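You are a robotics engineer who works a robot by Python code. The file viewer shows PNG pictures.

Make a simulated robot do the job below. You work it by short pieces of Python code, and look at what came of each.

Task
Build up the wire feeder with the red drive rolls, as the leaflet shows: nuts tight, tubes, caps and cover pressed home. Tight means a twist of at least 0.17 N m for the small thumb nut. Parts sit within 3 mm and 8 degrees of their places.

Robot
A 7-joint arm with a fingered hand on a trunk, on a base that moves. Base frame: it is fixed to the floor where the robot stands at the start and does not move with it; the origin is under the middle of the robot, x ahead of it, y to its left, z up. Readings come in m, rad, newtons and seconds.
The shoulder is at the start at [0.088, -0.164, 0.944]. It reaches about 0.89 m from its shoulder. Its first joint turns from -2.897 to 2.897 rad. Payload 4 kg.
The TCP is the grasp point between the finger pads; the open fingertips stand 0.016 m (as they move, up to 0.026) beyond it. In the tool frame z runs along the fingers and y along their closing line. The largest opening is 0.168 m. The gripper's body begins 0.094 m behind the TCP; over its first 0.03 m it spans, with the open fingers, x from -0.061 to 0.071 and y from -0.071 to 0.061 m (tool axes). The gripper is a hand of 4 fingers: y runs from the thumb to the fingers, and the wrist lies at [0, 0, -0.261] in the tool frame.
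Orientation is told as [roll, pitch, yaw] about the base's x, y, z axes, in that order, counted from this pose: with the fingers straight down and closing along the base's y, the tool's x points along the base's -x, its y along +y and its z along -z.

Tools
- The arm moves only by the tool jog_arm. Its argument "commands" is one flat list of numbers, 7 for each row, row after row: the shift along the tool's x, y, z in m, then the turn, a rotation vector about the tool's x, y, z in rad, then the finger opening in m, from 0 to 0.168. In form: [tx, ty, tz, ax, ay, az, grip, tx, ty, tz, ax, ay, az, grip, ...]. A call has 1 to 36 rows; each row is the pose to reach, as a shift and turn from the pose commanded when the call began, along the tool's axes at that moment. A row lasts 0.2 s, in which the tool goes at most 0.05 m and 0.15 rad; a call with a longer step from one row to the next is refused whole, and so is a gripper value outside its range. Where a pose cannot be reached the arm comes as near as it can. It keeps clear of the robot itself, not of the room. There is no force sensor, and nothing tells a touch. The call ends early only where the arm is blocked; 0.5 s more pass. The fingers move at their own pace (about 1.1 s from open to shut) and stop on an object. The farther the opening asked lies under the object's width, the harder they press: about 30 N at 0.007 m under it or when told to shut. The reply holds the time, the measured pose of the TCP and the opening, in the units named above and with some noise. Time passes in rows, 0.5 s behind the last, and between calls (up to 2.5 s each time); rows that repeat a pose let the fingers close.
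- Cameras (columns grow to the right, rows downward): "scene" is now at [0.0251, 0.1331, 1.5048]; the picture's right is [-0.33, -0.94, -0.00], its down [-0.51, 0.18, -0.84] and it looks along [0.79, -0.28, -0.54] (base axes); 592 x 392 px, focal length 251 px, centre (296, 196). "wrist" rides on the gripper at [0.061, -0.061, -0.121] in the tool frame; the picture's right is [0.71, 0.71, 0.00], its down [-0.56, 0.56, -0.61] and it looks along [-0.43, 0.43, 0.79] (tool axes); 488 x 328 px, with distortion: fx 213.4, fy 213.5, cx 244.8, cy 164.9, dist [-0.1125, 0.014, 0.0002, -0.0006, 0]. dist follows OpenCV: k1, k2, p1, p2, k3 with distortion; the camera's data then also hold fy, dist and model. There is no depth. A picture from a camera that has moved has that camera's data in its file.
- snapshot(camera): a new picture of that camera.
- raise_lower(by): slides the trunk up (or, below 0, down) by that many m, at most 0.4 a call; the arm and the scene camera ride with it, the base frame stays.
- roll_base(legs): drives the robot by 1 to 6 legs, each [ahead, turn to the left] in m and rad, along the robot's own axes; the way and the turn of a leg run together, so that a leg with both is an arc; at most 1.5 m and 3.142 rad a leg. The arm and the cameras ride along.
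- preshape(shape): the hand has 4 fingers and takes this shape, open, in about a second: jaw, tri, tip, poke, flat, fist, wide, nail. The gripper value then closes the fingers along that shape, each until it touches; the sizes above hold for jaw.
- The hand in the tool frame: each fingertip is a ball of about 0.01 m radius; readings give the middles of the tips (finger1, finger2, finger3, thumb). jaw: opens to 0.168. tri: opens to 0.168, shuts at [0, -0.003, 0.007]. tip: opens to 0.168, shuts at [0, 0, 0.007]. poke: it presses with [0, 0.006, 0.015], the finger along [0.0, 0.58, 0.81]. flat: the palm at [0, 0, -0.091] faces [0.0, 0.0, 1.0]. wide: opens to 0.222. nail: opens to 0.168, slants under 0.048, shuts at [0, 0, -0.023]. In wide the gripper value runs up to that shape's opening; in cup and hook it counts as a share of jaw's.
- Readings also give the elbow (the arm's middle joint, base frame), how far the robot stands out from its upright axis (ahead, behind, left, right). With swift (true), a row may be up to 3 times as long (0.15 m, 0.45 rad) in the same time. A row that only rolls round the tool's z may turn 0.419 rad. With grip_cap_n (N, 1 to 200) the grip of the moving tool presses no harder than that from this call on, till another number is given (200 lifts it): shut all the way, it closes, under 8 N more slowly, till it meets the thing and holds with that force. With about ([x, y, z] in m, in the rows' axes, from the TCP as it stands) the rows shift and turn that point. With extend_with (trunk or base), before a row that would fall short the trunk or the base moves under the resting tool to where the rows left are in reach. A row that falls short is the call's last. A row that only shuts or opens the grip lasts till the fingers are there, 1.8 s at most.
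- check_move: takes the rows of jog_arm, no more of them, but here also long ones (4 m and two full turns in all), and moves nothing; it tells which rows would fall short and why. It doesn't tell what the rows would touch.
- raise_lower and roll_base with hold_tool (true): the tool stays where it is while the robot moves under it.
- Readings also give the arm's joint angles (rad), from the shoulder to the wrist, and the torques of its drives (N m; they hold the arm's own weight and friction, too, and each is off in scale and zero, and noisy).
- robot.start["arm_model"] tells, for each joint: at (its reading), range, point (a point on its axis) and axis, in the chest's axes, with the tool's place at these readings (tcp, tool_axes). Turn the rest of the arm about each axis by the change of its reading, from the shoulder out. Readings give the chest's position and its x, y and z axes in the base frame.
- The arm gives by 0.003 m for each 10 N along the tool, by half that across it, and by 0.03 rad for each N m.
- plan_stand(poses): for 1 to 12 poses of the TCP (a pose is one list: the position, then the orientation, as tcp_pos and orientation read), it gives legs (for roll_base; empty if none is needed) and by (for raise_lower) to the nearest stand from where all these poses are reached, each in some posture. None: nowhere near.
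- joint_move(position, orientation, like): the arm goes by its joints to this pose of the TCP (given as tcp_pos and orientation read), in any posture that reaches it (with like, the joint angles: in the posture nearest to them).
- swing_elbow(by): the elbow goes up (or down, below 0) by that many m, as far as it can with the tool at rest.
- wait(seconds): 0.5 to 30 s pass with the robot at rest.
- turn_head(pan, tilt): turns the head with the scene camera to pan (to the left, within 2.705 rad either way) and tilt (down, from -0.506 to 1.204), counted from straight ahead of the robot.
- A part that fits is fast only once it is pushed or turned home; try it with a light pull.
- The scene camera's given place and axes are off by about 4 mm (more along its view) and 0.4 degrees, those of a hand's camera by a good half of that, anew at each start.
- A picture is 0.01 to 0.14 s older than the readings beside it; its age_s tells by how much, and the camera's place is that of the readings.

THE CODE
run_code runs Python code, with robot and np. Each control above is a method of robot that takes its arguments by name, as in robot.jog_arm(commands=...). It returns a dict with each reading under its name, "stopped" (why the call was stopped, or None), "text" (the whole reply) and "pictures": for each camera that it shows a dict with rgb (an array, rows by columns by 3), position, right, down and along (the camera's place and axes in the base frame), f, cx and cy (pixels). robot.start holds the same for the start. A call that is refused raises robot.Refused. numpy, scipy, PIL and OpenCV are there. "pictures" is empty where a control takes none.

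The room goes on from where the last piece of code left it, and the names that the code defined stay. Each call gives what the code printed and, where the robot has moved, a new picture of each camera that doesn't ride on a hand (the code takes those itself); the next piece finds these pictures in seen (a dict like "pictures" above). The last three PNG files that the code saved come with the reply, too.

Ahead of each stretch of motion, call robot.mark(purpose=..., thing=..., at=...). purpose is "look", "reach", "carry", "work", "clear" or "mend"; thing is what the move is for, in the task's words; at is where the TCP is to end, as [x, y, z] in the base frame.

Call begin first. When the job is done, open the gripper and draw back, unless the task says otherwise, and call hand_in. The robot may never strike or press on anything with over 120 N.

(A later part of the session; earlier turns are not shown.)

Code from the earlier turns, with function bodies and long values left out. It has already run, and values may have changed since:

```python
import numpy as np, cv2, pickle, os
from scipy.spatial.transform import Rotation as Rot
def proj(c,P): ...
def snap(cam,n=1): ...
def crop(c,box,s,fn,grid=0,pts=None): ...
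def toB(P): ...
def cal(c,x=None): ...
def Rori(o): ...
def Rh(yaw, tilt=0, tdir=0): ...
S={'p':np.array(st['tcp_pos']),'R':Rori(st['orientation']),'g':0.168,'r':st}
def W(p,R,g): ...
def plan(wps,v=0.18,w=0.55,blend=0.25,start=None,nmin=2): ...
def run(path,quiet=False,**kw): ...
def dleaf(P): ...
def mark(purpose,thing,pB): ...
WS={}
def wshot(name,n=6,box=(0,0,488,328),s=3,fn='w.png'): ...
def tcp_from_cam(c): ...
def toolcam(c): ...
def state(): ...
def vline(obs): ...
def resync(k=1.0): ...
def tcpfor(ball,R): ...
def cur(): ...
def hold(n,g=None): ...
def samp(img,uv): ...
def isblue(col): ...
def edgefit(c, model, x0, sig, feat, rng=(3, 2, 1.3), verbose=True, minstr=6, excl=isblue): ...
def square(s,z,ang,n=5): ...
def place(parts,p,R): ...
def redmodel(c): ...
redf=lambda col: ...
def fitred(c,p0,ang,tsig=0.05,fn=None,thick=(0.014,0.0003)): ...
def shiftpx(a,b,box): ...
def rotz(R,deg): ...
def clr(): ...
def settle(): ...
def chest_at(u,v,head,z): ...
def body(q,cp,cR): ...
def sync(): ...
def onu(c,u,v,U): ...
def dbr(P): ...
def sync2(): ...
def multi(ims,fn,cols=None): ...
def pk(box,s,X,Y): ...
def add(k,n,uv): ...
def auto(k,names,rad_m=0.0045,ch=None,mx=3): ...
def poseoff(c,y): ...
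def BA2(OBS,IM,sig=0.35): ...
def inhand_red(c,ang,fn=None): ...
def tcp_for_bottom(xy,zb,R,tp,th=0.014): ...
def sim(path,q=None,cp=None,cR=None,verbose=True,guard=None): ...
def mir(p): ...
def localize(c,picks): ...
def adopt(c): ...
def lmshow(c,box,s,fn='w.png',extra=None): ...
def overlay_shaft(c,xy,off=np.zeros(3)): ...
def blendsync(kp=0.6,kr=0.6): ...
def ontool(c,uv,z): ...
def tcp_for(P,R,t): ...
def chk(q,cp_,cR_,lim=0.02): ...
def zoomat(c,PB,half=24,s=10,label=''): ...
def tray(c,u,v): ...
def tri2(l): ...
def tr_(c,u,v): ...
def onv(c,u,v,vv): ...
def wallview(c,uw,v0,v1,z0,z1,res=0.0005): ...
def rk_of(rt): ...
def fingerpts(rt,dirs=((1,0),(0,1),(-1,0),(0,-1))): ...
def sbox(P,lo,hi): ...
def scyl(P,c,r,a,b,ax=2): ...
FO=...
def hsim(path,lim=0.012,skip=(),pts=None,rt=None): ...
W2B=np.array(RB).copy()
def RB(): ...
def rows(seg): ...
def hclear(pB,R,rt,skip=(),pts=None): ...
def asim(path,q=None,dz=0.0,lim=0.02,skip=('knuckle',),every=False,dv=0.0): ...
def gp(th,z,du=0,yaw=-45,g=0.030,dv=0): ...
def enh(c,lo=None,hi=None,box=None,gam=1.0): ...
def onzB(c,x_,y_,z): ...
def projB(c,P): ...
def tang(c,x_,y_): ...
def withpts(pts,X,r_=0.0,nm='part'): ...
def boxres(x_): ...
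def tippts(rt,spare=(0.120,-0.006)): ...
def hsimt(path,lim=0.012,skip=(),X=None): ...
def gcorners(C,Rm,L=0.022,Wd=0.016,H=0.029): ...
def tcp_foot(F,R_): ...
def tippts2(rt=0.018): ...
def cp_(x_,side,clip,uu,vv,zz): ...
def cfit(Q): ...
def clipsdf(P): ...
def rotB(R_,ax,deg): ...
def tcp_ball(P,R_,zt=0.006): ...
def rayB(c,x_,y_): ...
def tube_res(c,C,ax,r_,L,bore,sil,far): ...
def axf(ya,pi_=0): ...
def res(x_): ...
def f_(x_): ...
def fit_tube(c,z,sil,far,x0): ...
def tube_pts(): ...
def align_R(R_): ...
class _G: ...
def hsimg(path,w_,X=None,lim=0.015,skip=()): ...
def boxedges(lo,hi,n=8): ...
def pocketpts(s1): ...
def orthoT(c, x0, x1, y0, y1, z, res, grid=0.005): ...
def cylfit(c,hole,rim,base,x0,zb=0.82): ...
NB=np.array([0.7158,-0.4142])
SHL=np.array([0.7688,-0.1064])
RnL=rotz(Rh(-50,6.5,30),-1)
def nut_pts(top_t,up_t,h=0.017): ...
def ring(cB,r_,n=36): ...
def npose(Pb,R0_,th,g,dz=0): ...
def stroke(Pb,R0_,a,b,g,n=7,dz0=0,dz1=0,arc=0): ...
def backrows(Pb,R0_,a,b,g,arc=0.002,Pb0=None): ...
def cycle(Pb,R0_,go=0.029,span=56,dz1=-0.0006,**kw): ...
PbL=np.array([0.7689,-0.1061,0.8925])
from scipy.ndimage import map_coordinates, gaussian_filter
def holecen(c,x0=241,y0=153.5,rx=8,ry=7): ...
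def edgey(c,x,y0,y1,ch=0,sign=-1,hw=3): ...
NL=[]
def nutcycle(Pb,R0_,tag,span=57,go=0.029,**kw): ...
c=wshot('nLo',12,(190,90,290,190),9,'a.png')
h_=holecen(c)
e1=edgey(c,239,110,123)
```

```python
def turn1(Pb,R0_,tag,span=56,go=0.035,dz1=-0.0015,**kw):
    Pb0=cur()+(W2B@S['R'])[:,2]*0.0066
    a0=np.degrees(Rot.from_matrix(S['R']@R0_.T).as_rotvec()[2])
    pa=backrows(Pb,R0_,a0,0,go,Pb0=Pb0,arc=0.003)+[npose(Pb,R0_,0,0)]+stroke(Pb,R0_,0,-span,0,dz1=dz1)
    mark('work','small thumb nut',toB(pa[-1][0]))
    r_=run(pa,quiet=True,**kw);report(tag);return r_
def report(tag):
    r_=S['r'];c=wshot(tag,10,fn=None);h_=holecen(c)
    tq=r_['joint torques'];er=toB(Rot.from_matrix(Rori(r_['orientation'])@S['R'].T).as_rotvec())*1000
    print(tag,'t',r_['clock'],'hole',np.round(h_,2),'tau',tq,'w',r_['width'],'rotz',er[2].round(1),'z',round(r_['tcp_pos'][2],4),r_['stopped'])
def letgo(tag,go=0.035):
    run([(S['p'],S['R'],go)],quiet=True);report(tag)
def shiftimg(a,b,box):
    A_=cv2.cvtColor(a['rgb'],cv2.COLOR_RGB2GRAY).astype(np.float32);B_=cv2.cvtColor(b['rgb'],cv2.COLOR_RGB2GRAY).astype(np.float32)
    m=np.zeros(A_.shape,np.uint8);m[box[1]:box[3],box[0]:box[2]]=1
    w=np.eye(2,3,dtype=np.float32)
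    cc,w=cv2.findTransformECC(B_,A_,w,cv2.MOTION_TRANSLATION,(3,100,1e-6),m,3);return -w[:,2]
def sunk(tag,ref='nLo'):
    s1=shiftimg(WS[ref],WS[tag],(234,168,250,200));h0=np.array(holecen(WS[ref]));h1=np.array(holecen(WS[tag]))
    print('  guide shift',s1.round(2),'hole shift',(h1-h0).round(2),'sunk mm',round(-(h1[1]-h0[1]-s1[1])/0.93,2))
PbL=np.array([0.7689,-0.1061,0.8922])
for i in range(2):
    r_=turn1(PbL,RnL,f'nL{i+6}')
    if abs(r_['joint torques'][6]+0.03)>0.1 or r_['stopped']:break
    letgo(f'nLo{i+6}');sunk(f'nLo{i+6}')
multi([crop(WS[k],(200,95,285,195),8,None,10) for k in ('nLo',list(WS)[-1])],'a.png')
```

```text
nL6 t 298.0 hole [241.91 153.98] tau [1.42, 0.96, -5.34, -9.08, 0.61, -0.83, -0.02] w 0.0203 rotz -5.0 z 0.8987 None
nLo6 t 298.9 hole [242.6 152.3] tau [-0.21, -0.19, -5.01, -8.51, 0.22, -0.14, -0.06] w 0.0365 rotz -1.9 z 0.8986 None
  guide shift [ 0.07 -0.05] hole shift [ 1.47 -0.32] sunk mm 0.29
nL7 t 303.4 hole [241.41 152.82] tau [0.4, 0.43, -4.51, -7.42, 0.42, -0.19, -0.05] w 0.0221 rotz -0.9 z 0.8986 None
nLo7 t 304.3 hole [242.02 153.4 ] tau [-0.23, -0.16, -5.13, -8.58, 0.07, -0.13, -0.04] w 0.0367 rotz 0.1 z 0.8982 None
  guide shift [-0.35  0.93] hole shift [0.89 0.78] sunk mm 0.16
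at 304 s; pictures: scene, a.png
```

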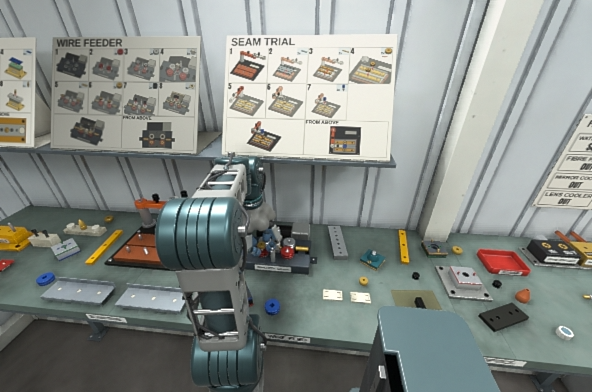

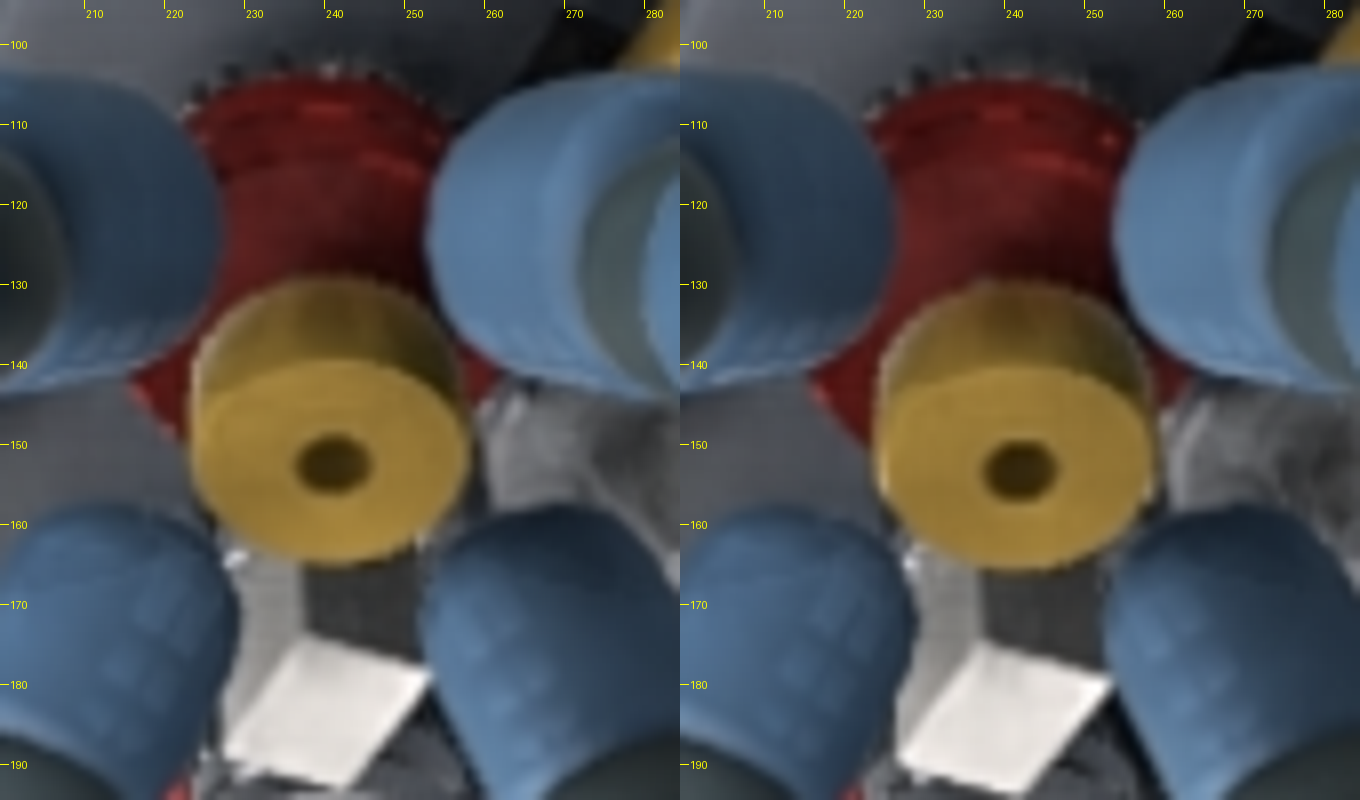

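```python
def sunk(tag,ref='nLo6'):
    s1=shiftimg(WS[ref],WS[tag],(232,168,250,200));s2=shiftimg(WS[ref],WS[tag],(228,96,252,110));h0=np.array(holecen(WS[ref]));h1=np.array(holecen(WS[tag]))
    s_=0.6*s1+0.4*s2
    print('  guide shift',s1.round(2),'roll',s2.round(2),'hole shift',(h1-h0-s_).round(2),'sunk mm',round(-(h1[1]-h0[1]-s_[1])/0.93,2))
sunk('nLo');sunk('nLo7')
for i in range(8,11):
    r_=turn1(PbL-[0,0,0.00015*(i-7)],RnL,f'nL{i}')
    if abs(r_['joint torques'][6]+0.03)>0.1 or r_['stopped']:break
    letgo(f'nLo{i}');sunk(f'nLo{i}')
multi([crop(WS[k],(200,95,285,195),8,None,10) for k in ('nLo6',list(WS)[-1])],'a.png')
```

```text
guide shift [-0.15  0.05] roll [-3.55  0.46] hole shift [0.04 0.1 ] sunk mm -0.11
  guide shift [-0.71  1.04] roll [-2.73  0.25] hole shift [0.94 0.37] sunk mm -0.4
nL8 t 309.2 hole [241.34 151.83] tau [-0.17, 0.5, -4.92, -8.58, 0.32, 0.3, 0.03] w 0.0225 rotz -4.9 z 0.9003 None
nLo8 t 310.2 hole [241.31 152.07] tau [-0.09, -0.04, -5.1, -8.84, 0.06, -0.12, -0.02] w 0.0349 rotz -3.9 z 0.9003 None
  guide shift [-0.96  0.01] roll [-1.56  0.23] hole shift [-0.09 -0.32] sunk mm 0.35
nL9 t 314.6 hole [242.13 152.8 ] tau [0.41, 0.65, -4.9, -7.86, 0.43, -0.34, -0.02] w 0.0198 rotz -5.0 z 0.8984 None
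nLo9 t 315.5 hole [242.57 153.09] tau [-0.02, -0.09, -5.18, -8.62, 0.04, -0.1, -0.06] w 0.0363 rotz -3.0 z 0.8974 None
  guide shift [0.1  1.18] roll [-6.22  1.69] hole shift [ 2.39 -0.6 ] sunk mm 0.64
nL10 t 320.3 hole [241.9  152.35] tau [0.27, 0.59, -4.28, -8.59, 0.38, -0.69, 0.01] w 0.0226 rotz -1.9 z 0.8993 None
nLo10 t 321.2 hole [241.06 152.73] tau [0.05, -0.12, -5.23, -8.65, -0.01, -0.14, -0.06] w 0.0356 rotz 1.2 z 0.897 None
  guide shift [-1.09  1.01] roll [-4.    0.23] hole shift [ 0.71 -0.27] sunk mm 0.29
at 321 s; pictures: scene, a.png
```

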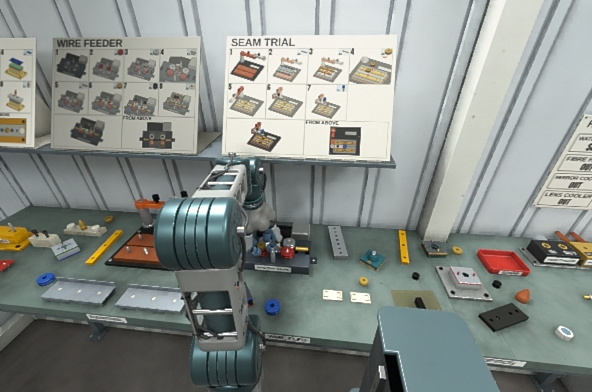

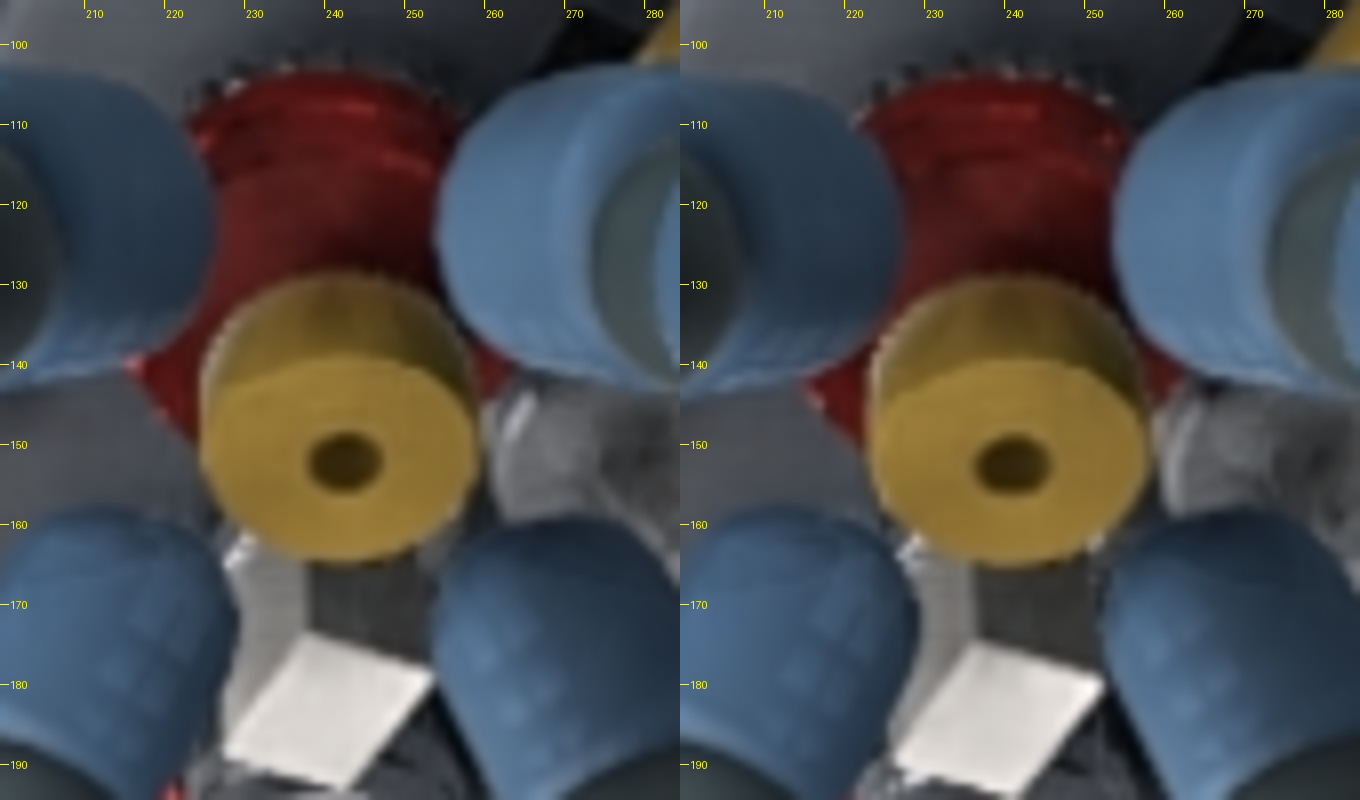

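```python
c=WS['wh']
crop(c,(150,140,330,260),8,'a.png',10,proj(cal(toolcam(c)),fingerpts(0.019)[0][:-2]))
```

```text
at 321 s; pictures: a.png
```

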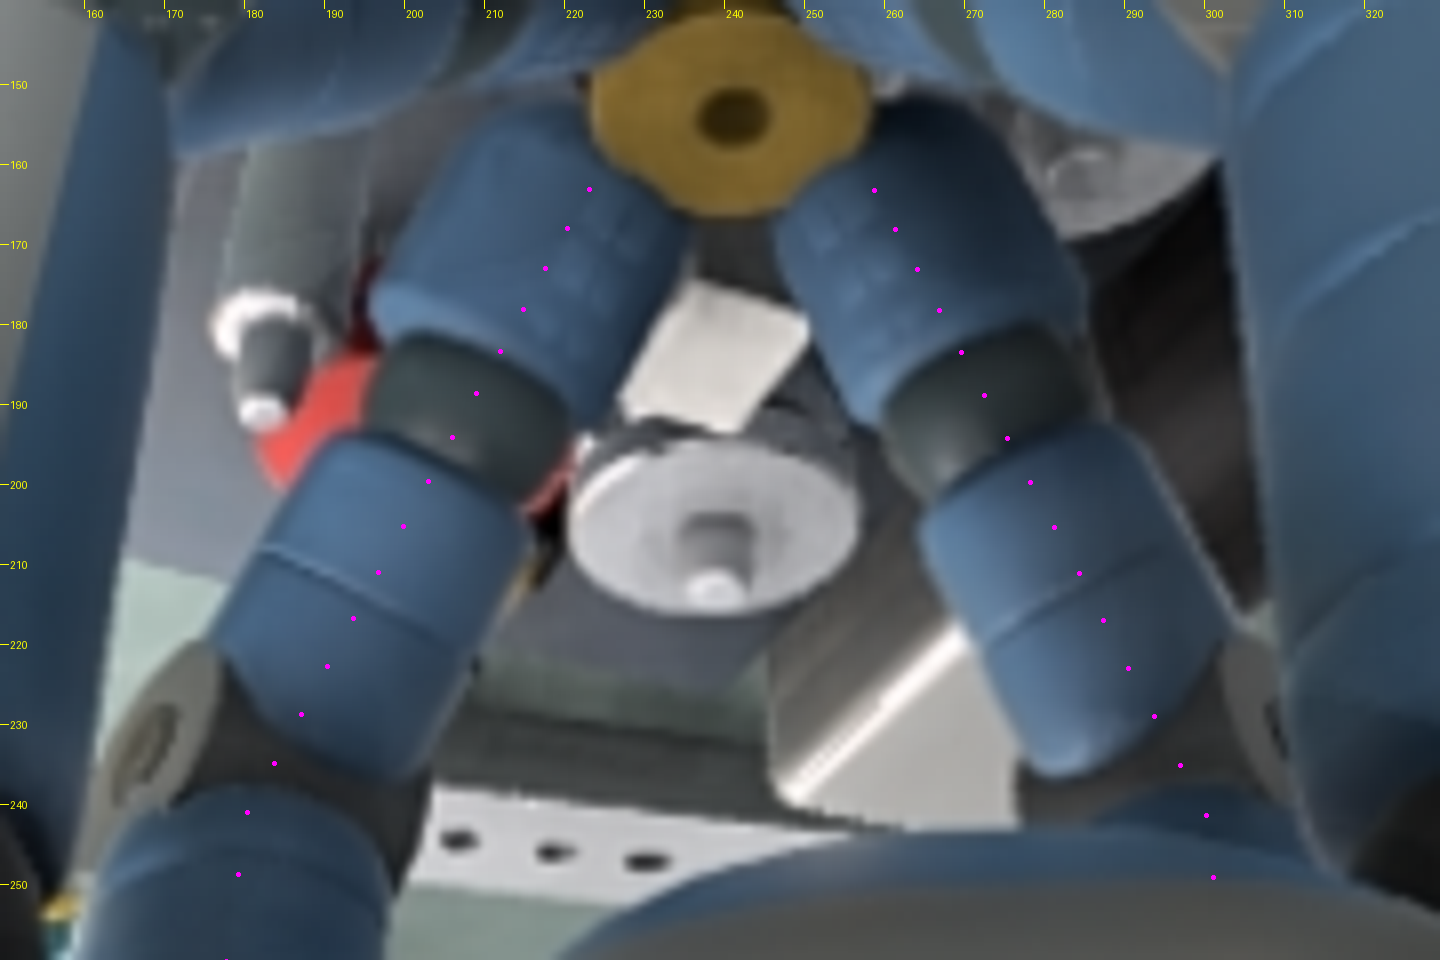

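```python
c=snap('wrist',24);WS['nLo10']=dict(c,r=S['r'])
lmshow(c,(150,10,340,235),7,'a.png')
```

```text
at 321 s; pictures: a.png
```

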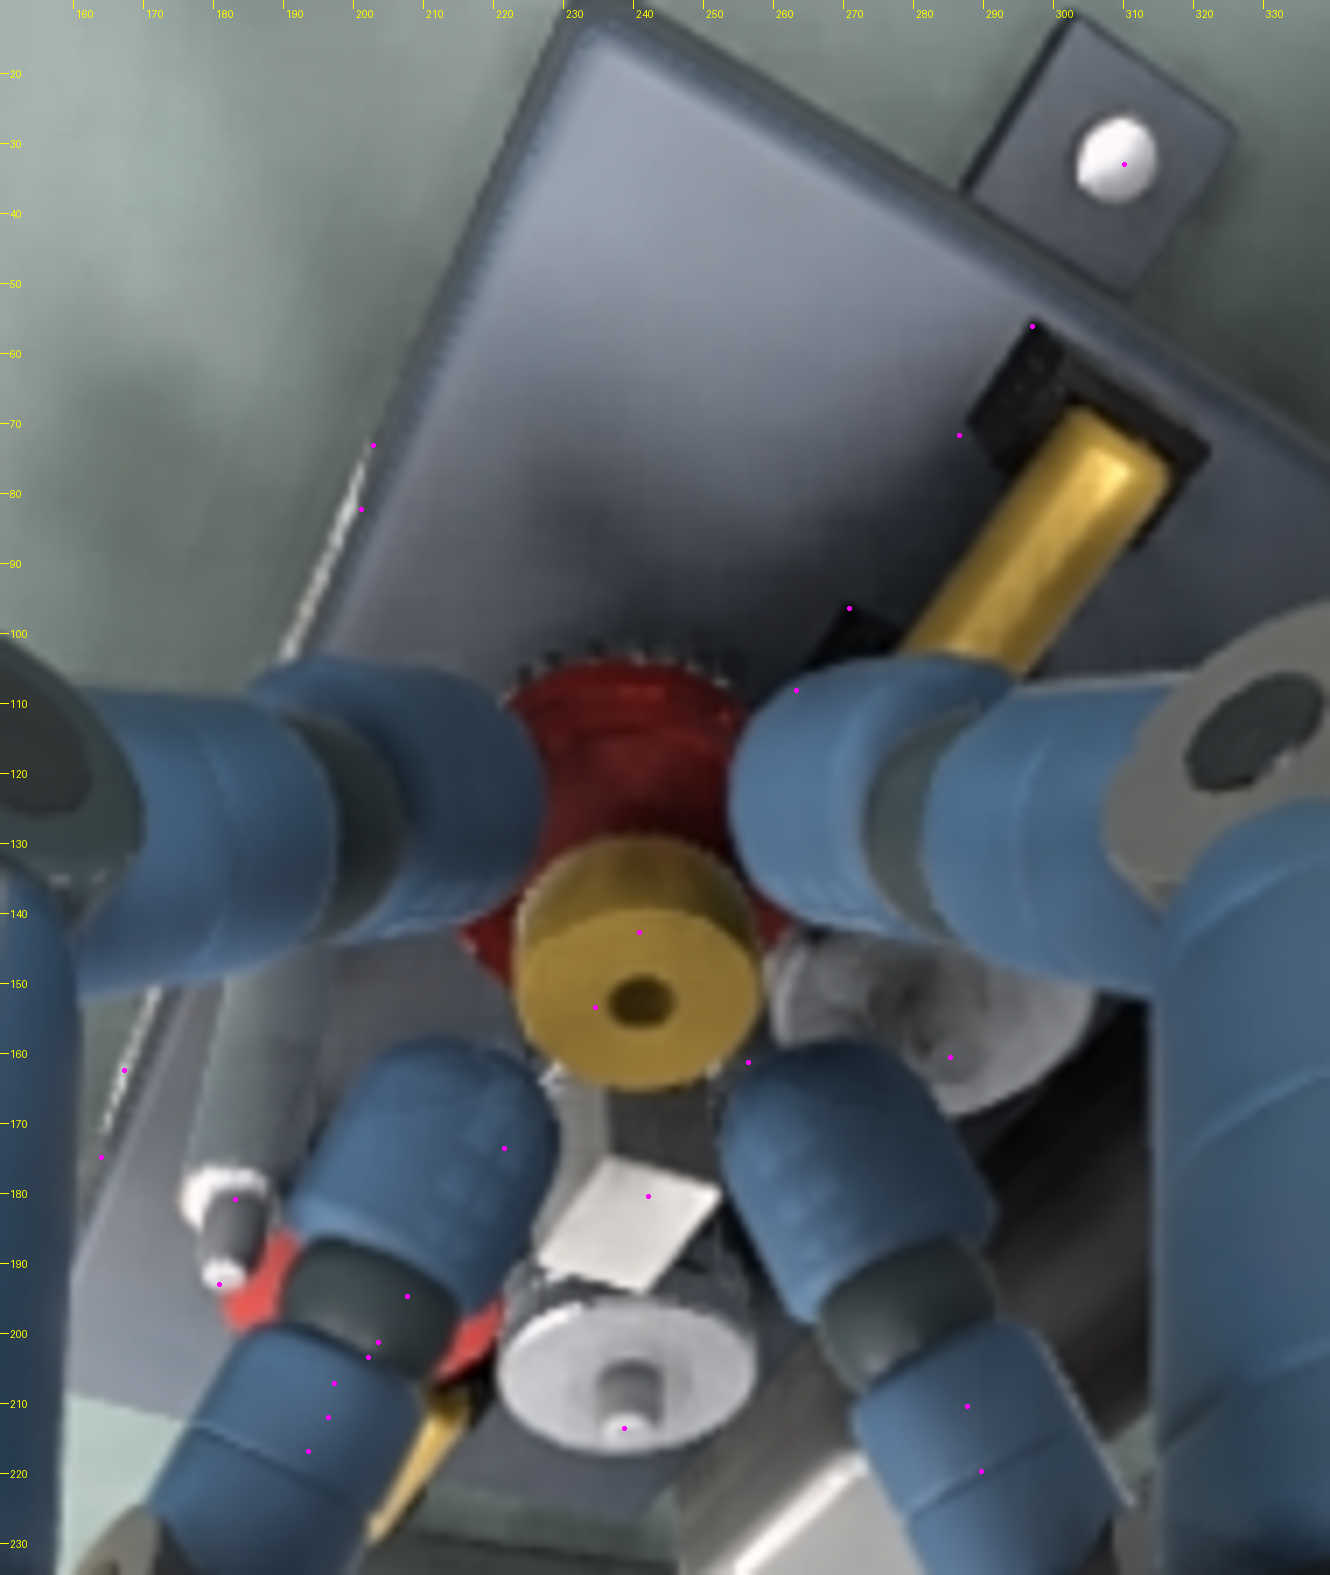

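```python
picks=dict(screwL=(309.1,32.4),co2=(297.4,55.1),co1=(287.4,70.2),ci2=(270.7,95.8),labLo=(202.3,72.5),postF=(181.4,191.6),pinR=(238.8,213.6),shF=(182.0,181.0))
cl_=localize(c,picks);h_=holecen(c)
print(toB(tcp_from_cam(cl_)[0]),cur())
for z in (0.893,0.894,0.895,0.896,0.897): print(z,onzB(cl_,*h_,z)[:2]-SHL)
print('guide top',[onzB(cl_,*p_,0.885) for p_ in((236.4,174.6),(252.4,179.8),(240.7,194.3),(226.2,189.7))])
```

```text
offset [ 1.0036 -0.6572 -0.3624  0.3149 -0.7022 -0.1335] res px [ 1.  -0.3 -0.3  0.1 -0.8  0.7  0.2 -0.1  0.3 -0.  -0.8  1.1 -0.1 -0.2  0.9 -0.5]
[ 0.7691 -0.1072  0.8962] [ 0.7682 -0.1058  0.8968]
0.893 [ 0.0014 -0.0022]
0.894 [ 0.001  -0.0015]
0.895 [ 0.0006 -0.0008]
0.896 [ 0.0001 -0.    ]
0.897 [-0.0003  0.0007]
guide top [array([ 0.7813, -0.137 ,  0.885 ]), array([ 0.7967, -0.1371,  0.885 ]), array([ 0.7966, -0.1585,  0.885 ]), array([ 0.7817, -0.1579,  0.885 ])]
at 321 s; pictures: none, as the robot has not moved
```

```python
def fingerpts(rt,dirs=((1,0),(0,1),(-1,0),(0,-1))):
    P=[];Rr=[];N=[]
    rts=np.broadcast_to(rt,(len(dirs),))
    for i,((dx,dy),r_) in enumerate(zip(dirs,rts)):
        tip=np.array([r_,0.0068]);kn=np.array([rk_of(r_),-0.0435]);ba=np.array([0.045,-0.105])
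        for t in np.linspace(0,1,15):
            q=tip+(kn-tip)*t; P.append([q[0]*dx,q[0]*dy,q[1]]); Rr.append(0.0098 if t<0.95 else 0.012); N.append(f'f{i}d{t:.1f}')
        for t in np.linspace(0.1,1,8):
            q=kn+(ba-kn)*t; P.append([q[0]*dx,q[0]*dy,q[1]]); Rr.append(0.012); N.append(f'f{i}p{t:.1f}')
    P.append([0.061,-0.061,-0.125]);Rr.append(0.022);N.append('cam')
    P.append([0,0,-0.13]);Rr.append(0.058);N.append('body')
    return np.array(P),np.array(Rr),N
for zb in (0.892,0.889):
    for th in (1,0,-1,-2,-10,-20,-30,-54,-55,-56,-57,-58):
        w_=npose([0.7689,-0.1063,zb],RnL,th,0.035);o=hclear(toB(w_[0]),w_[1],0.027);o2=hclear(toB(w_[0]),w_[1],0.0195);print(zb,th,o['postF'][0],o2['postF'][0],o['guide'][0],o2['guide'][0])
```

```text
0.892 1 -0.0004 0.0014 0.0014 0.0061
0.892 0 0.0004 0.002 0.0011 0.0059
0.892 -1 0.0011 0.0027 0.0009 0.0057
0.892 -2 0.0016 0.0033 0.0007 0.0055
0.892 -10 0.0064 0.0086 -0.0006 0.0045
0.892 -20 0.0129 0.0142 -0.0009 0.0044
0.892 -30 0.017 0.0178 0.0015 0.0056
0.892 -54 0.0023 0.0051 0.0112 0.0117
0.892 -55 0.0017 0.0046 0.0116 0.012
0.892 -56 0.0011 0.0042 0.012 0.0123
0.892 -57 0.0005 0.0038 0.0125 0.0126
0.892 -58 -0.0 0.0035 0.0128 0.0129
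0.889 1 -0.0012 0.0005 -0.0003 0.0045
0.889 0 -0.0006 0.0012 -0.0006 0.0043
0.889 -1 0.0 0.0019 -0.0009 0.0041
0.889 -2 0.0006 0.0026 -0.0011 0.0039
0.889 -10 0.006 0.008 -0.0028 0.0028
0.889 -20 0.0127 0.0136 -0.0031 0.0028
0.889 -30 0.0167 0.0171 -0.0002 0.0044
0.889 -54 0.0015 0.0037 0.0103 0.0109
0.889 -55 0.0009 0.0032 0.0108 0.0112
0.889 -56 0.0003 0.0027 0.0112 0.0115
0.889 -57 -0.0004 0.0023 0.0117 0.0118
0.889 -58 -0.001 0.0019 0.0117 0.0122
at 321 s; pictures: none, as the robot has not moved
```

```python
def backrows(Pb,R0_,a,b,g,arc=0.006,Pb0=None):
    fr=np.cumsum([5,8.5,8.5,8.5,8.5,8.5,5,1.5]);fr=fr/fr[-1]
    zz=[0.5,0.9,1,1,1,0.85,0.35,0]
    Pb0=Pb if Pb0 is None else Pb0
    return [npose(Pb0+(Pb-Pb0)*min(1,2*t),R0_,a+(b-a)*t,g,arc*z_) for t,z_ in zip(fr,zz)]
def turn2(Pb,R0_,tag,th0=-1.5,th1=-55.5,go=0.035,dz1=-0.0013,**kw):
    Pb0=cur()+(W2B@S['R'])[:,2]*0.0066
    a0=np.degrees(Rot.from_matrix(S['R']@R0_.T).as_rotvec()[2])
    pa=([(S['p'],S['R'],go)] if S['g']<0.02 else [])+backrows(Pb,R0_,a0,th0,go,Pb0=Pb0)+[npose(Pb,R0_,th0,0)]+stroke(Pb,R0_,th0,th1,0,dz1=dz1)
    mark('work','small thumb nut',toB(pa[-1][0]))
    r_=run(pa,quiet=True,**kw);report(tag);return r_
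def sunk(tag,ref):
    s1=shiftimg(WS[ref],WS[tag],(234,170,247,198));h0=np.array(holecen(WS[ref]));h1=np.array(holecen(WS[tag]))
    print('    sunk mm',round(-(h1[1]-h0[1]-s1[1])/0.93,2))
PbL=np.array([0.7689,-0.1061,0.8926])
for i in range(11,16):
    r_=turn2(PbL-[0,0,0.00016*(i-10)],RnL,f'nL{i}');sunk(f'nL{i}','nLo10')
    if abs(r_['joint torques'][6]+0.03)>0.1 or r_['stopped']:break
crop(WS[list(WS)[-1]],(190,90,290,200),8,'a.png',10)
```

```text
nL11 t 325.7 hole [242.01 151.92] tau [0.73, 0.65, -5.3, -9.34, 0.54, -1.0, 0.0] w 0.0202 rotz -2.6 z 0.8991 None
    sunk mm 0.26
nL12 t 331.3 hole [241.84 152.6 ] tau [1.07, 0.4, -5.43, -8.44, 0.72, -0.21, -0.07] w 0.0208 rotz 0.3 z 0.8983 None
    sunk mm 0.5
nL13 t 337.0 hole [241.66 151.71] tau [1.02, 0.37, -4.91, -8.96, 0.33, -0.22, -0.02] w 0.0229 rotz -5.6 z 0.8984 None
    sunk mm 0.58
nL14 t 342.2 hole [242.08 152.26] tau [1.19, 0.7, -4.76, -7.9, 0.38, -0.35, 0.04] w 0.0193 rotz -3.6 z 0.8983 None
    sunk mm 0.3
nL15 t 347.4 hole [241.82 153.1 ] tau [0.74, 0.25, -4.65, -7.34, 0.69, -0.14, -0.03] w 0.0201 rotz 0.3 z 0.8993 None
    sunk mm 0.18
at 347 s; pictures: scene, a.png
```

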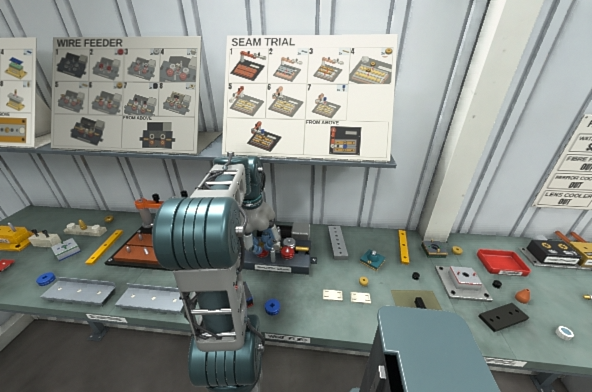

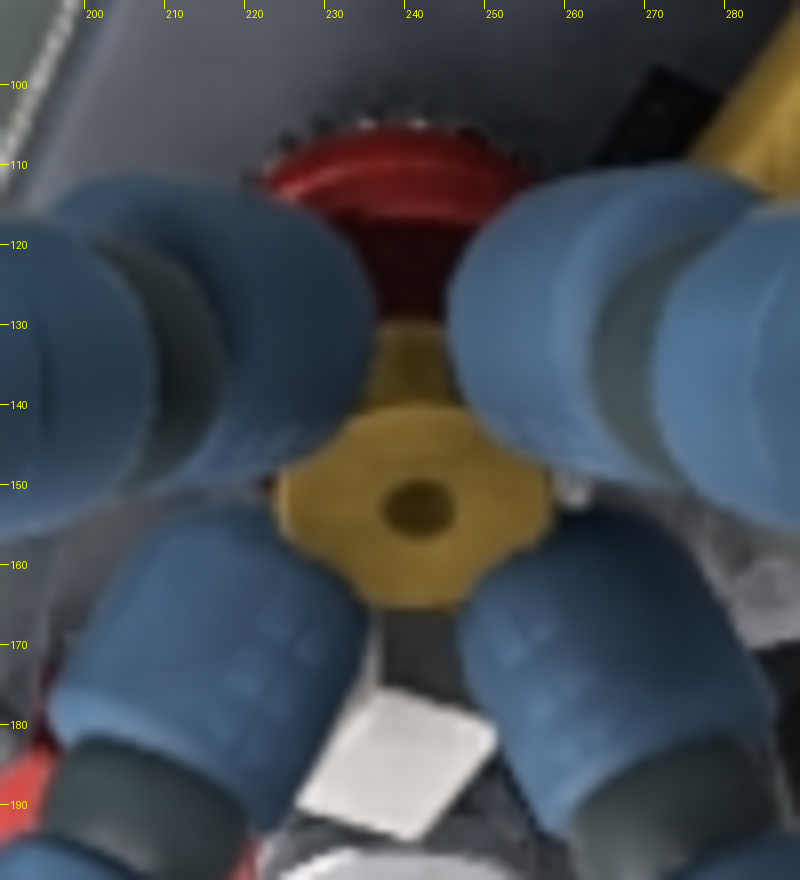

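```python
def series(tags):
    for k in tags:
        c=WS[k];h_=holecen(c);e1=edgey(c,239,111,122);e0=edgey(c,240,126,134,1,1,2);e2=edgey(c,240,137,144,0,1);g1=edgey(c,240,171,181,1,1,2)
        print(k,'hole-edge %.2f'%(h_[1]-e1),'headbottom-edge %.2f'%(e0-e1),'top-edge %.2f'%(e2-e1),'guide-hole %.2f'%(g1-h_[1]),'guide-edge %.2f'%(g1-e1),'J7',c['r']['joint torques'][6],'J4',c['r']['joint torques'][3])
series(['wh','wi']+[f'nL{i}' for i in range(3,16)])
```

```text
wh hole-edge 38.46 headbottom-edge 14.37 top-edge 25.47 guide-hole 21.52 guide-edge 59.97 J7 0.03 J4 -6.0
wi hole-edge 38.34 headbottom-edge 14.03 top-edge 25.25 guide-hole 21.58 guide-edge 59.92 J7 -0.01 J4 -10.1
nL3 hole-edge 37.84 headbottom-edge 13.84 top-edge 24.98 guide-hole 21.34 guide-edge 59.18 J7 -0.06 J4 -8.47
nL4 hole-edge 38.20 headbottom-edge 14.21 top-edge 25.16 guide-hole 21.68 guide-edge 59.88 J7 -0.05 J4 -8.78
nL5 hole-edge 37.79 headbottom-edge 13.79 top-edge 24.78 guide-hole 22.00 guide-edge 59.78 J7 -0.04 J4 -11.07
nL6 hole-edge 37.48 headbottom-edge 13.64 top-edge 24.52 guide-hole 21.95 guide-edge 59.43 J7 -0.02 J4 -9.08
nL7 hole-edge 37.29 headbottom-edge 13.55 top-edge 24.19 guide-hole 22.31 guide-edge 59.60 J7 -0.05 J4 -7.42
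nL8 hole-edge 37.23 headbottom-edge 13.51 top-edge 23.95 guide-hole 22.70 guide-edge 59.94 J7 0.03 J4 -8.58
nL9 hole-edge 37.15 headbottom-edge 13.45 top-edge 24.02 guide-hole 22.74 guide-edge 59.89 J7 -0.02 J4 -7.86
nL10 hole-edge 37.21 headbottom-edge 13.59 top-edge 24.30 guide-hole 22.97 guide-edge 60.18 J7 0.01 J4 -8.59
nL11 hole-edge 36.62 headbottom-edge 13.27 top-edge 23.71 guide-hole 22.71 guide-edge 59.34 J7 0.0 J4 -9.34
nL12 hole-edge 36.55 headbottom-edge 13.09 top-edge 23.49 guide-hole 23.13 guide-edge 59.68 J7 -0.07 J4 -8.44
nL13 hole-edge 36.71 headbottom-edge 13.15 top-edge 23.69 guide-hole 23.18 guide-edge 59.89 J7 -0.02 J4 -8.96
nL14 hole-edge 36.42 headbottom-edge 13.19 top-edge 23.62 guide-hole 23.17 guide-edge 59.59 J7 0.04 J4 -7.9
nL15 hole-edge 36.40 headbottom-edge 12.88 top-edge 23.67 guide-hole 23.05 guide-edge 59.45 J7 -0.03 J4 -7.34
at 347 s; pictures: none, as the robot has not moved
```

```python
for i in range(16,23):
    r_=turn2(PbL-[0,0,0.00015*(i-10)],RnL,f'nL{i}');series([f'nL{i}'])
    if abs(r_['joint torques'][6]+0.02)>0.095 or r_['stopped']:break
crop(WS[list(WS)[-1]],(190,90,290,200),8,'a.png',10)
```

```text
nL16 t 353.1 hole [241.98 151.58] tau [2.06, 1.18, -4.33, -7.61, 0.61, -0.07, 0.02] w 0.0211 rotz 0.3 z 0.8984 None
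nL16 hole-edge 36.02 headbottom-edge 12.59 top-edge 22.98 guide-hole 23.78 guide-edge 59.80 J7 0.02 J4 -7.61
nL17 t 358.7 hole [241.68 153.23] tau [0.77, 1.03, -4.89, -8.93, 0.61, -0.23, 0.02] w 0.0219 rotz -1.6 z 0.8986 None
nL17 hole-edge 37.12 headbottom-edge 13.54 top-edge 24.21 guide-hole 23.72 guide-edge 60.84 J7 0.02 J4 -8.93
nL18 t 364.3 hole [241.73 152.02] tau [0.45, 0.05, -4.9, -8.03, 0.39, -0.19, -0.03] w 0.0192 rotz -0.7 z 0.8993 None
nL18 hole-edge 36.15 headbottom-edge 12.89 top-edge 23.40 guide-hole 23.69 guide-edge 59.84 J7 -0.03 J4 -8.03
nL19 t 370.0 hole [241.13 151.72] tau [0.35, 0.1, -4.87, -8.83, 0.56, 0.1, -0.03] w 0.0224 rotz -5.5 z 0.8985 None
nL19 hole-edge 36.04 headbottom-edge 12.46 top-edge 22.87 guide-hole 24.13 guide-edge 60.17 J7 -0.03 J4 -8.83
nL20 t 375.3 hole [241.63 152.67] tau [0.22, 0.77, -5.41, -9.06, 0.26, -0.48, 0.01] w 0.0223 rotz -2.7 z 0.8981 None
nL20 hole-edge 36.20 headbottom-edge 12.66 top-edge 23.11 guide-hole 24.03 guide-edge 60.23 J7 0.01 J4 -9.06
nL21 t 380.5 hole [242.52 152.44] tau [0.69, 0.84, -5.23, -9.63, 0.56, -1.02, 0.02] w 0.0199 rotz -4.6 z 0.8982 None
nL21 hole-edge 35.97 headbottom-edge 12.67 top-edge 23.08 guide-hole 24.07 guide-edge 60.04 J7 0.02 J4 -9.63
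nL22 t 386.0 hole [242.23 150.98] tau [0.42, 0.71, -4.47, -7.99, 0.36, -0.01, 0.02] w 0.0215 rotz -4.6 z 0.898 None
nL22 hole-edge 35.43 headbottom-edge 12.00 top-edge 22.44 guide-hole 24.42 guide-edge 59.85 J7 0.02 J4 -7.99
at 386 s; pictures: scene, a.png
```

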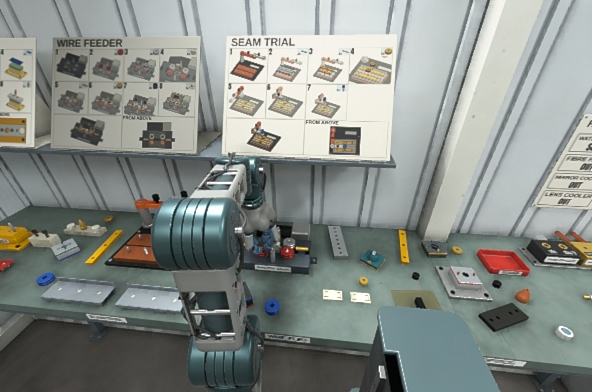

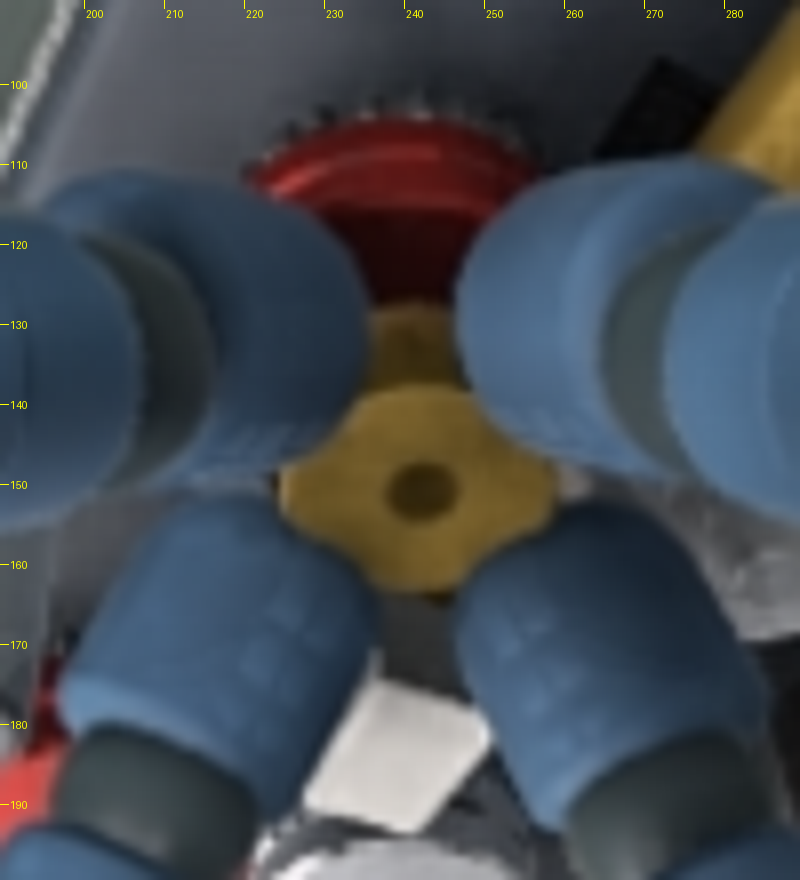

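```python
for i in range(23,30):
    r_=turn2(np.r_[PbL[:2],0.8901-0.00012*(i-23)],RnL,f'nL{i}');series([f'nL{i}'])
    if abs(r_['joint torques'][6]+0.01)>0.085 or r_['stopped']:break
crop(WS[list(WS)[-1]],(190,90,290,200),8,'a.png',10)
```

```text
nL23 t 391.2 hole [242.   152.56] tau [0.37, 0.69, -4.86, -9.49, 0.37, -0.76, 0.0] w 0.0195 rotz -5.7 z 0.896 None
nL23 hole-edge 36.73 headbottom-edge 13.34 top-edge 23.71 guide-hole 24.46 guide-edge 61.18 J7 0.0 J4 -9.49
nL24 t 396.7 hole [242.04 152.11] tau [1.8, 1.42, -4.41, -8.04, 0.78, -0.09, 0.01] w 0.0209 rotz 0.3 z 0.896 None
nL24 hole-edge 35.53 headbottom-edge 12.02 top-edge 22.60 guide-hole 24.84 guide-edge 60.38 J7 0.01 J4 -8.04
nL25 t 402.6 hole [241.74 151.75] tau [0.77, 0.37, -4.86, -8.69, 0.19, -0.09, -0.02] w 0.0226 rotz -2.6 z 0.8962 None
nL25 hole-edge 35.11 headbottom-edge 11.61 top-edge 22.03 guide-hole 24.62 guide-edge 59.73 J7 -0.02 J4 -8.69
nL26 t 407.9 hole [241.96 152.2 ] tau [0.44, 0.42, -4.58, -7.55, 0.23, -0.28, 0.02] w 0.0192 rotz -2.6 z 0.8957 None
nL26 hole-edge 36.22 headbottom-edge 12.72 top-edge 23.37 guide-hole 24.81 guide-edge 61.03 J7 0.02 J4 -7.55
nL27 t 413.1 hole [241.79 152.52] tau [0.16, 0.58, -4.98, -9.52, 0.31, -0.36, 0.06] w 0.0207 rotz 1.3 z 0.8955 None
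nL27 hole-edge 35.84 headbottom-edge 12.37 top-edge 22.80 guide-hole 24.89 guide-edge 60.73 J7 0.06 J4 -9.52
nL28 t 418.6 hole [242.54 152.38] tau [0.68, 0.94, -4.84, -9.46, 0.57, -0.39, 0.14] w 0.0231 rotz 6.5 z 0.8958 None
nL28 hole-edge 35.93 headbottom-edge 12.59 top-edge 23.10 guide-hole 24.71 guide-edge 60.64 J7 0.14 J4 -9.46
at 419 s; pictures: scene, a.png
```

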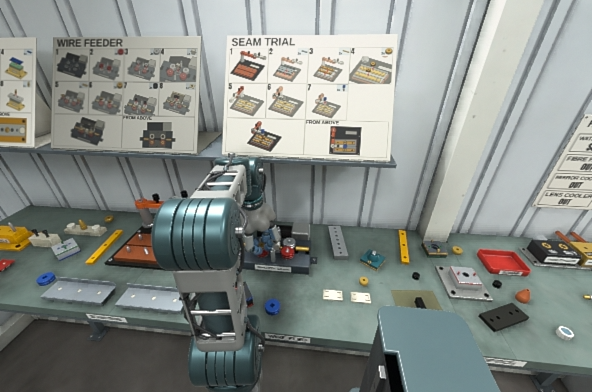

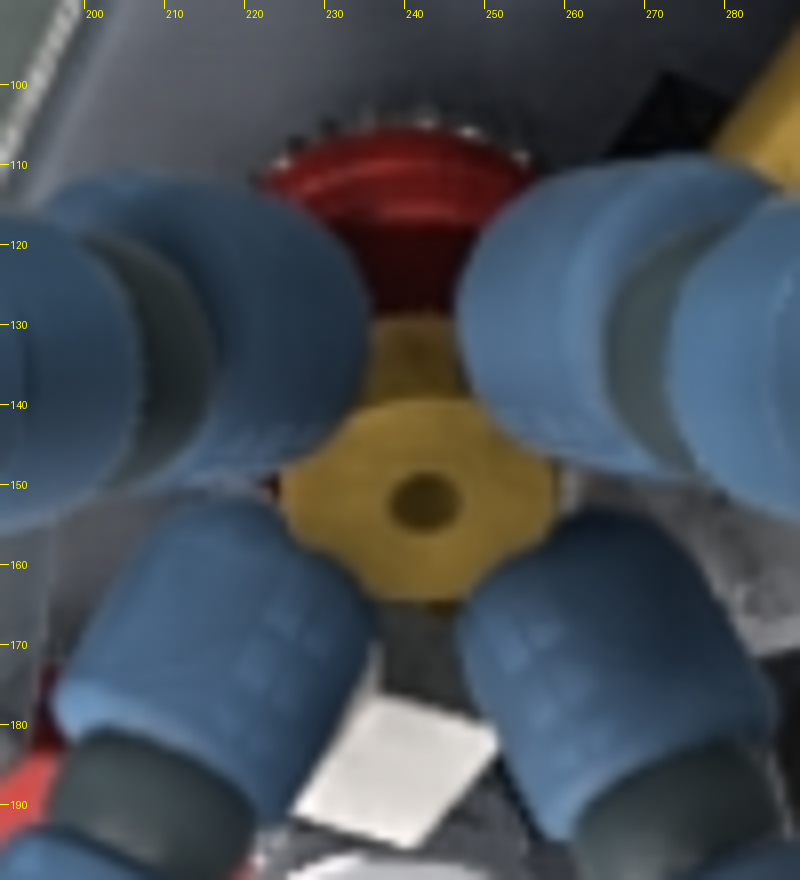

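```python
PbT=np.r_[PbL[:2],0.8888]
Pb0=cur()+(W2B@S['R'])[:,2]*0.0066
pa=[(S['p'],S['R'],0.035)]+backrows(PbT,RnL,-55.5,-4,0.035,Pb0=Pb0)+[npose(PbT,RnL,-4,0)]*3+stroke(PbT,RnL,-4,-29,0,n=5,dz1=-0.001)
mark('work','small thumb nut',toB(pa[-1][0]))
run(pa,grip_cap_n=25);report('nL29');series(['nL29'])
crop(WS['nL29'],(190,90,290,200),8,'a.png',10)
```

```text
t 424.1 tcpB [ 0.7687 -0.1069  0.8948] err [ 0.5412 -0.831   0.4424] rot [-1.1692  4.6025  6.7689] w 0.0219 stop None
  q [1.367, 0.091, -0.099, 1.957, 0.028, 1.176, -0.101] tau [0.37, 0.81, -4.73, -9.46, 0.54, -0.42, 0.21] chest z 0.9349
  tips [[0.0179, 0.0001, 0.0061], [0.0006, 0.0189, 0.0065], [-0.0182, -0.0004, 0.0057], [-0.0002, -0.0173, 0.0044]]
nL29 t 424.1 hole [241.76 153.85] tau [0.37, 0.81, -4.73, -9.46, 0.54, -0.42, 0.21] w 0.0219 rotz 6.8 z 0.8948 None
nL29 hole-edge 37.79 headbottom-edge 14.16 top-edge 24.26 guide-hole 17.73 guide-edge 55.52 J7 0.21 J4 -9.46
at 424 s; pictures: scene, a.png
```

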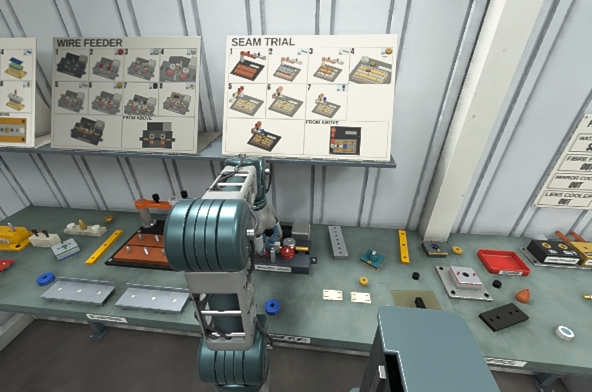

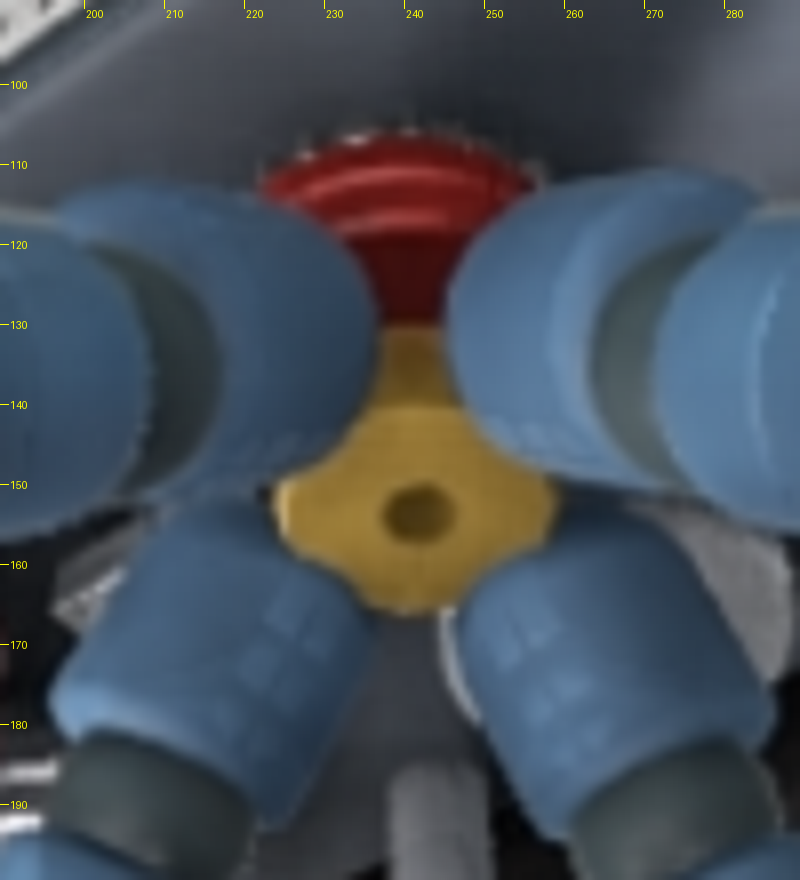

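```python
pa=stroke(PbT,RnL,-29,-45,0,n=3,dz0=-0.001,dz1=-0.0015)
mark('work','small thumb nut',toB(pa[-1][0]))
run(pa);report('nL30')
```

```text
t 424.9 tcpB [ 0.7687 -0.1065  0.8947] err [ 0.5612 -0.6399  0.8424] rot [ 0.0364  3.752  10.0415] w 0.0225 stop None
  q [1.311, 0.131, -0.087, 1.944, 0.11, 1.182, 0.113] tau [0.51, 0.78, -5.16, -10.05, 0.67, -0.93, 0.29] chest z 0.9349
  tips [[0.0179, 0.0001, 0.0061], [0.0006, 0.0189, 0.0065], [-0.0182, -0.0004, 0.0057], [-0.0002, -0.0173, 0.0044]]
nL30 t 424.9 hole [241.96 154.69] tau [0.51, 0.78, -5.16, -10.05, 0.67, -0.93, 0.29] w 0.0225 rotz 10.0 z 0.8947 None
at 425 s; pictures: scene
```

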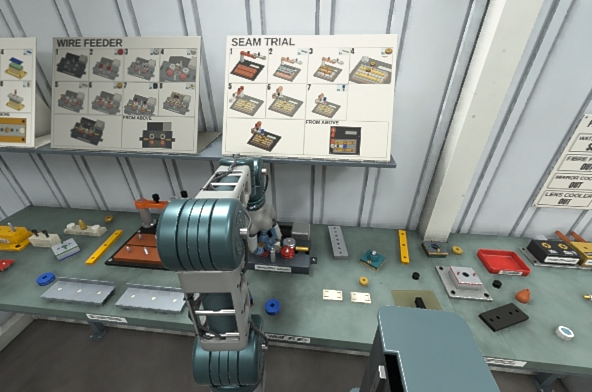

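```python
FO['nutL']=lambda P:scyl(P,SHL,0.012,0.876,0.893)
FO.pop('nutA',None)
FO['nutB']=lambda P:scyl(P,NB,0.012,0.82,0.837)
FO['guide']=lambda P:sbox(P,(0.7813,-0.1585,0.856),(0.797,-0.1365,0.885))
RnR=Rh(-73.5,6.5,26.5);RpB=rotz(RnR,22)
pgB=tcp_ball(np.r_[NB,0.8338],RpB,0.0066)
p0=cur();Rc0=S['R']
pa=[(S['p'],S['R'],0.035)]+plan([W(p0+[-0.001,0,0.028],Rc0,0.035),W((0.745,-0.125,0.945),Rh(-88,7,0),0.035),W((0.715,-0.30,0.93),Rh(-65,6.5,30),0.035),W(pgB+[0,0.003,0.05],RpB,0.035),W(pgB+[0,0,0.02],RpB,0.035)],v=0.2,blend=0.22,start=(S['p'],S['R'],0.035))
hsim(pa[1:],0.012,('rFL',));asim(pa)
print(hclear(pgB,RpB,0.027))
print(robot.check_move(commands=rows(pa+[W(pgB,RpB,0.035)]))['text'][:40])
```

```text
{'postF': (0.0076, 'f2d0.3', 0), 'rRL': (0.0032, 'f1d0.0', 0), 'guide': (0.0066, 'f2d0.0', 0), 'clips': (0.0114, 'f0d0.0', 0), 'nutB': (0.0103, 'f3d0.0', 12), 'tubeL': (0.0107, 'f0d0.0', 0), 'nutL': (0.0049, 'f2d0.0', 0)}
n 14 q [ 2.07  0.18  0.05  1.92 -0.28  1.16 -1.09] e 0.0 {'shelf/j6': (0.0158, 0), 'leaf/j6': (0.0157, 0), 'shelf/neck': (0.0177, 2), 'leaf/neck': (0.0166, 2)}
{'motor': (0.207, 'f1d1.0'), 'gearbox': (0.1511, 'f1d1.0'), 'deck': (0.1184, 'f1d1.0'), 'wall': (0.2175, 'f1d1.0'), 'bench': (0.0008, 'f3d0.0'), 'postF': (0.2156, 'f0d1.0'), 'postR': (0.2286, 'f1d1.0'), 'rFL': (0.243, 'f1d1.0'), 'rFR': (0.1632, 'f1d1.0'), 'rRL': (0.2473, 'f1d1.0'), 'rRR': (0.1693, 'f1d1.0'), 'torch': (0.426, 'f0d1.0'), 'cube': (0.2432, 'f0d1.0'), 'guide': (0.2114, 'f1d1.0'), 'clips': (0.1192, 'f1d1.0'), 'nutB': (0.005, 'f3d0.0'), 'blue': (0.1873, 'f0d1.0'), 'tube2': (0.0044, 'f3d0.1'), 'teal': (0.0137, 'f2d0.7'), 'bar': (0.0361, 'f1d0.5'), 'tubeL': (0.287, 'f1d1.0'), 'tubeR': (0.1231, 'f1d1.0'), 'nutL': (0.2505, 'f1d1.0')}
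every row is in reach
fingertips at the
at 425 s; pictures: scene
```

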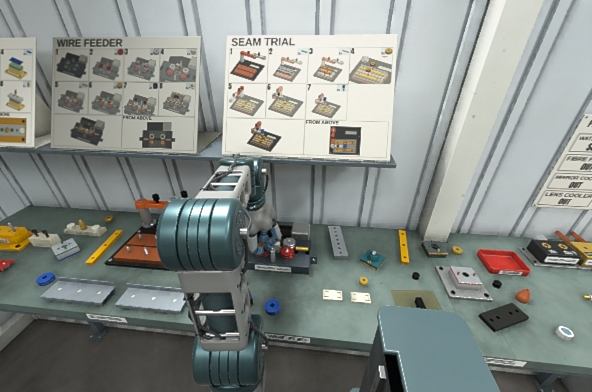

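```python
mark('clear','small thumb nut',p0+[0,0,0.028])
run(pa[:1],quiet=True)
wshot('nLfin',10,fn=None)
mark('reach','small thumb nut',pgB)
run(pa[1:]);state()
c=wshot('xa',12,(170,70,320,200),8);print(holecen(c,241,137))
```

```text
t 429.0 tcpB [ 0.7168 -0.4168  0.8611] err [ 1.5344 -2.0573  0.7424] rot [0.4305 0.0074 0.2399] w 0.0345 stop None
  q [2.054, 0.201, 0.061, 1.906, -0.286, 1.157, -1.098] tau [-0.5, -0.33, -6.12, -7.93, -0.07, -0.08, -0.07] chest z 0.9355
  tips [[0.0264, -0.0004, 0.0073], [0.0, 0.0273, 0.0075], [-0.0262, 0.0004, 0.0063], [0.0, -0.0249, 0.0064]]
settled [ 0.7155 -0.4153  0.8592] err mm [ 0.1628 -0.5511 -1.1755] rot mrad [-0.0739  0.5576  2.3547]
(np.float64(240.58833877858766), np.float64(134.72995727569744))
at 429 s; pictures: scene, w.png
```

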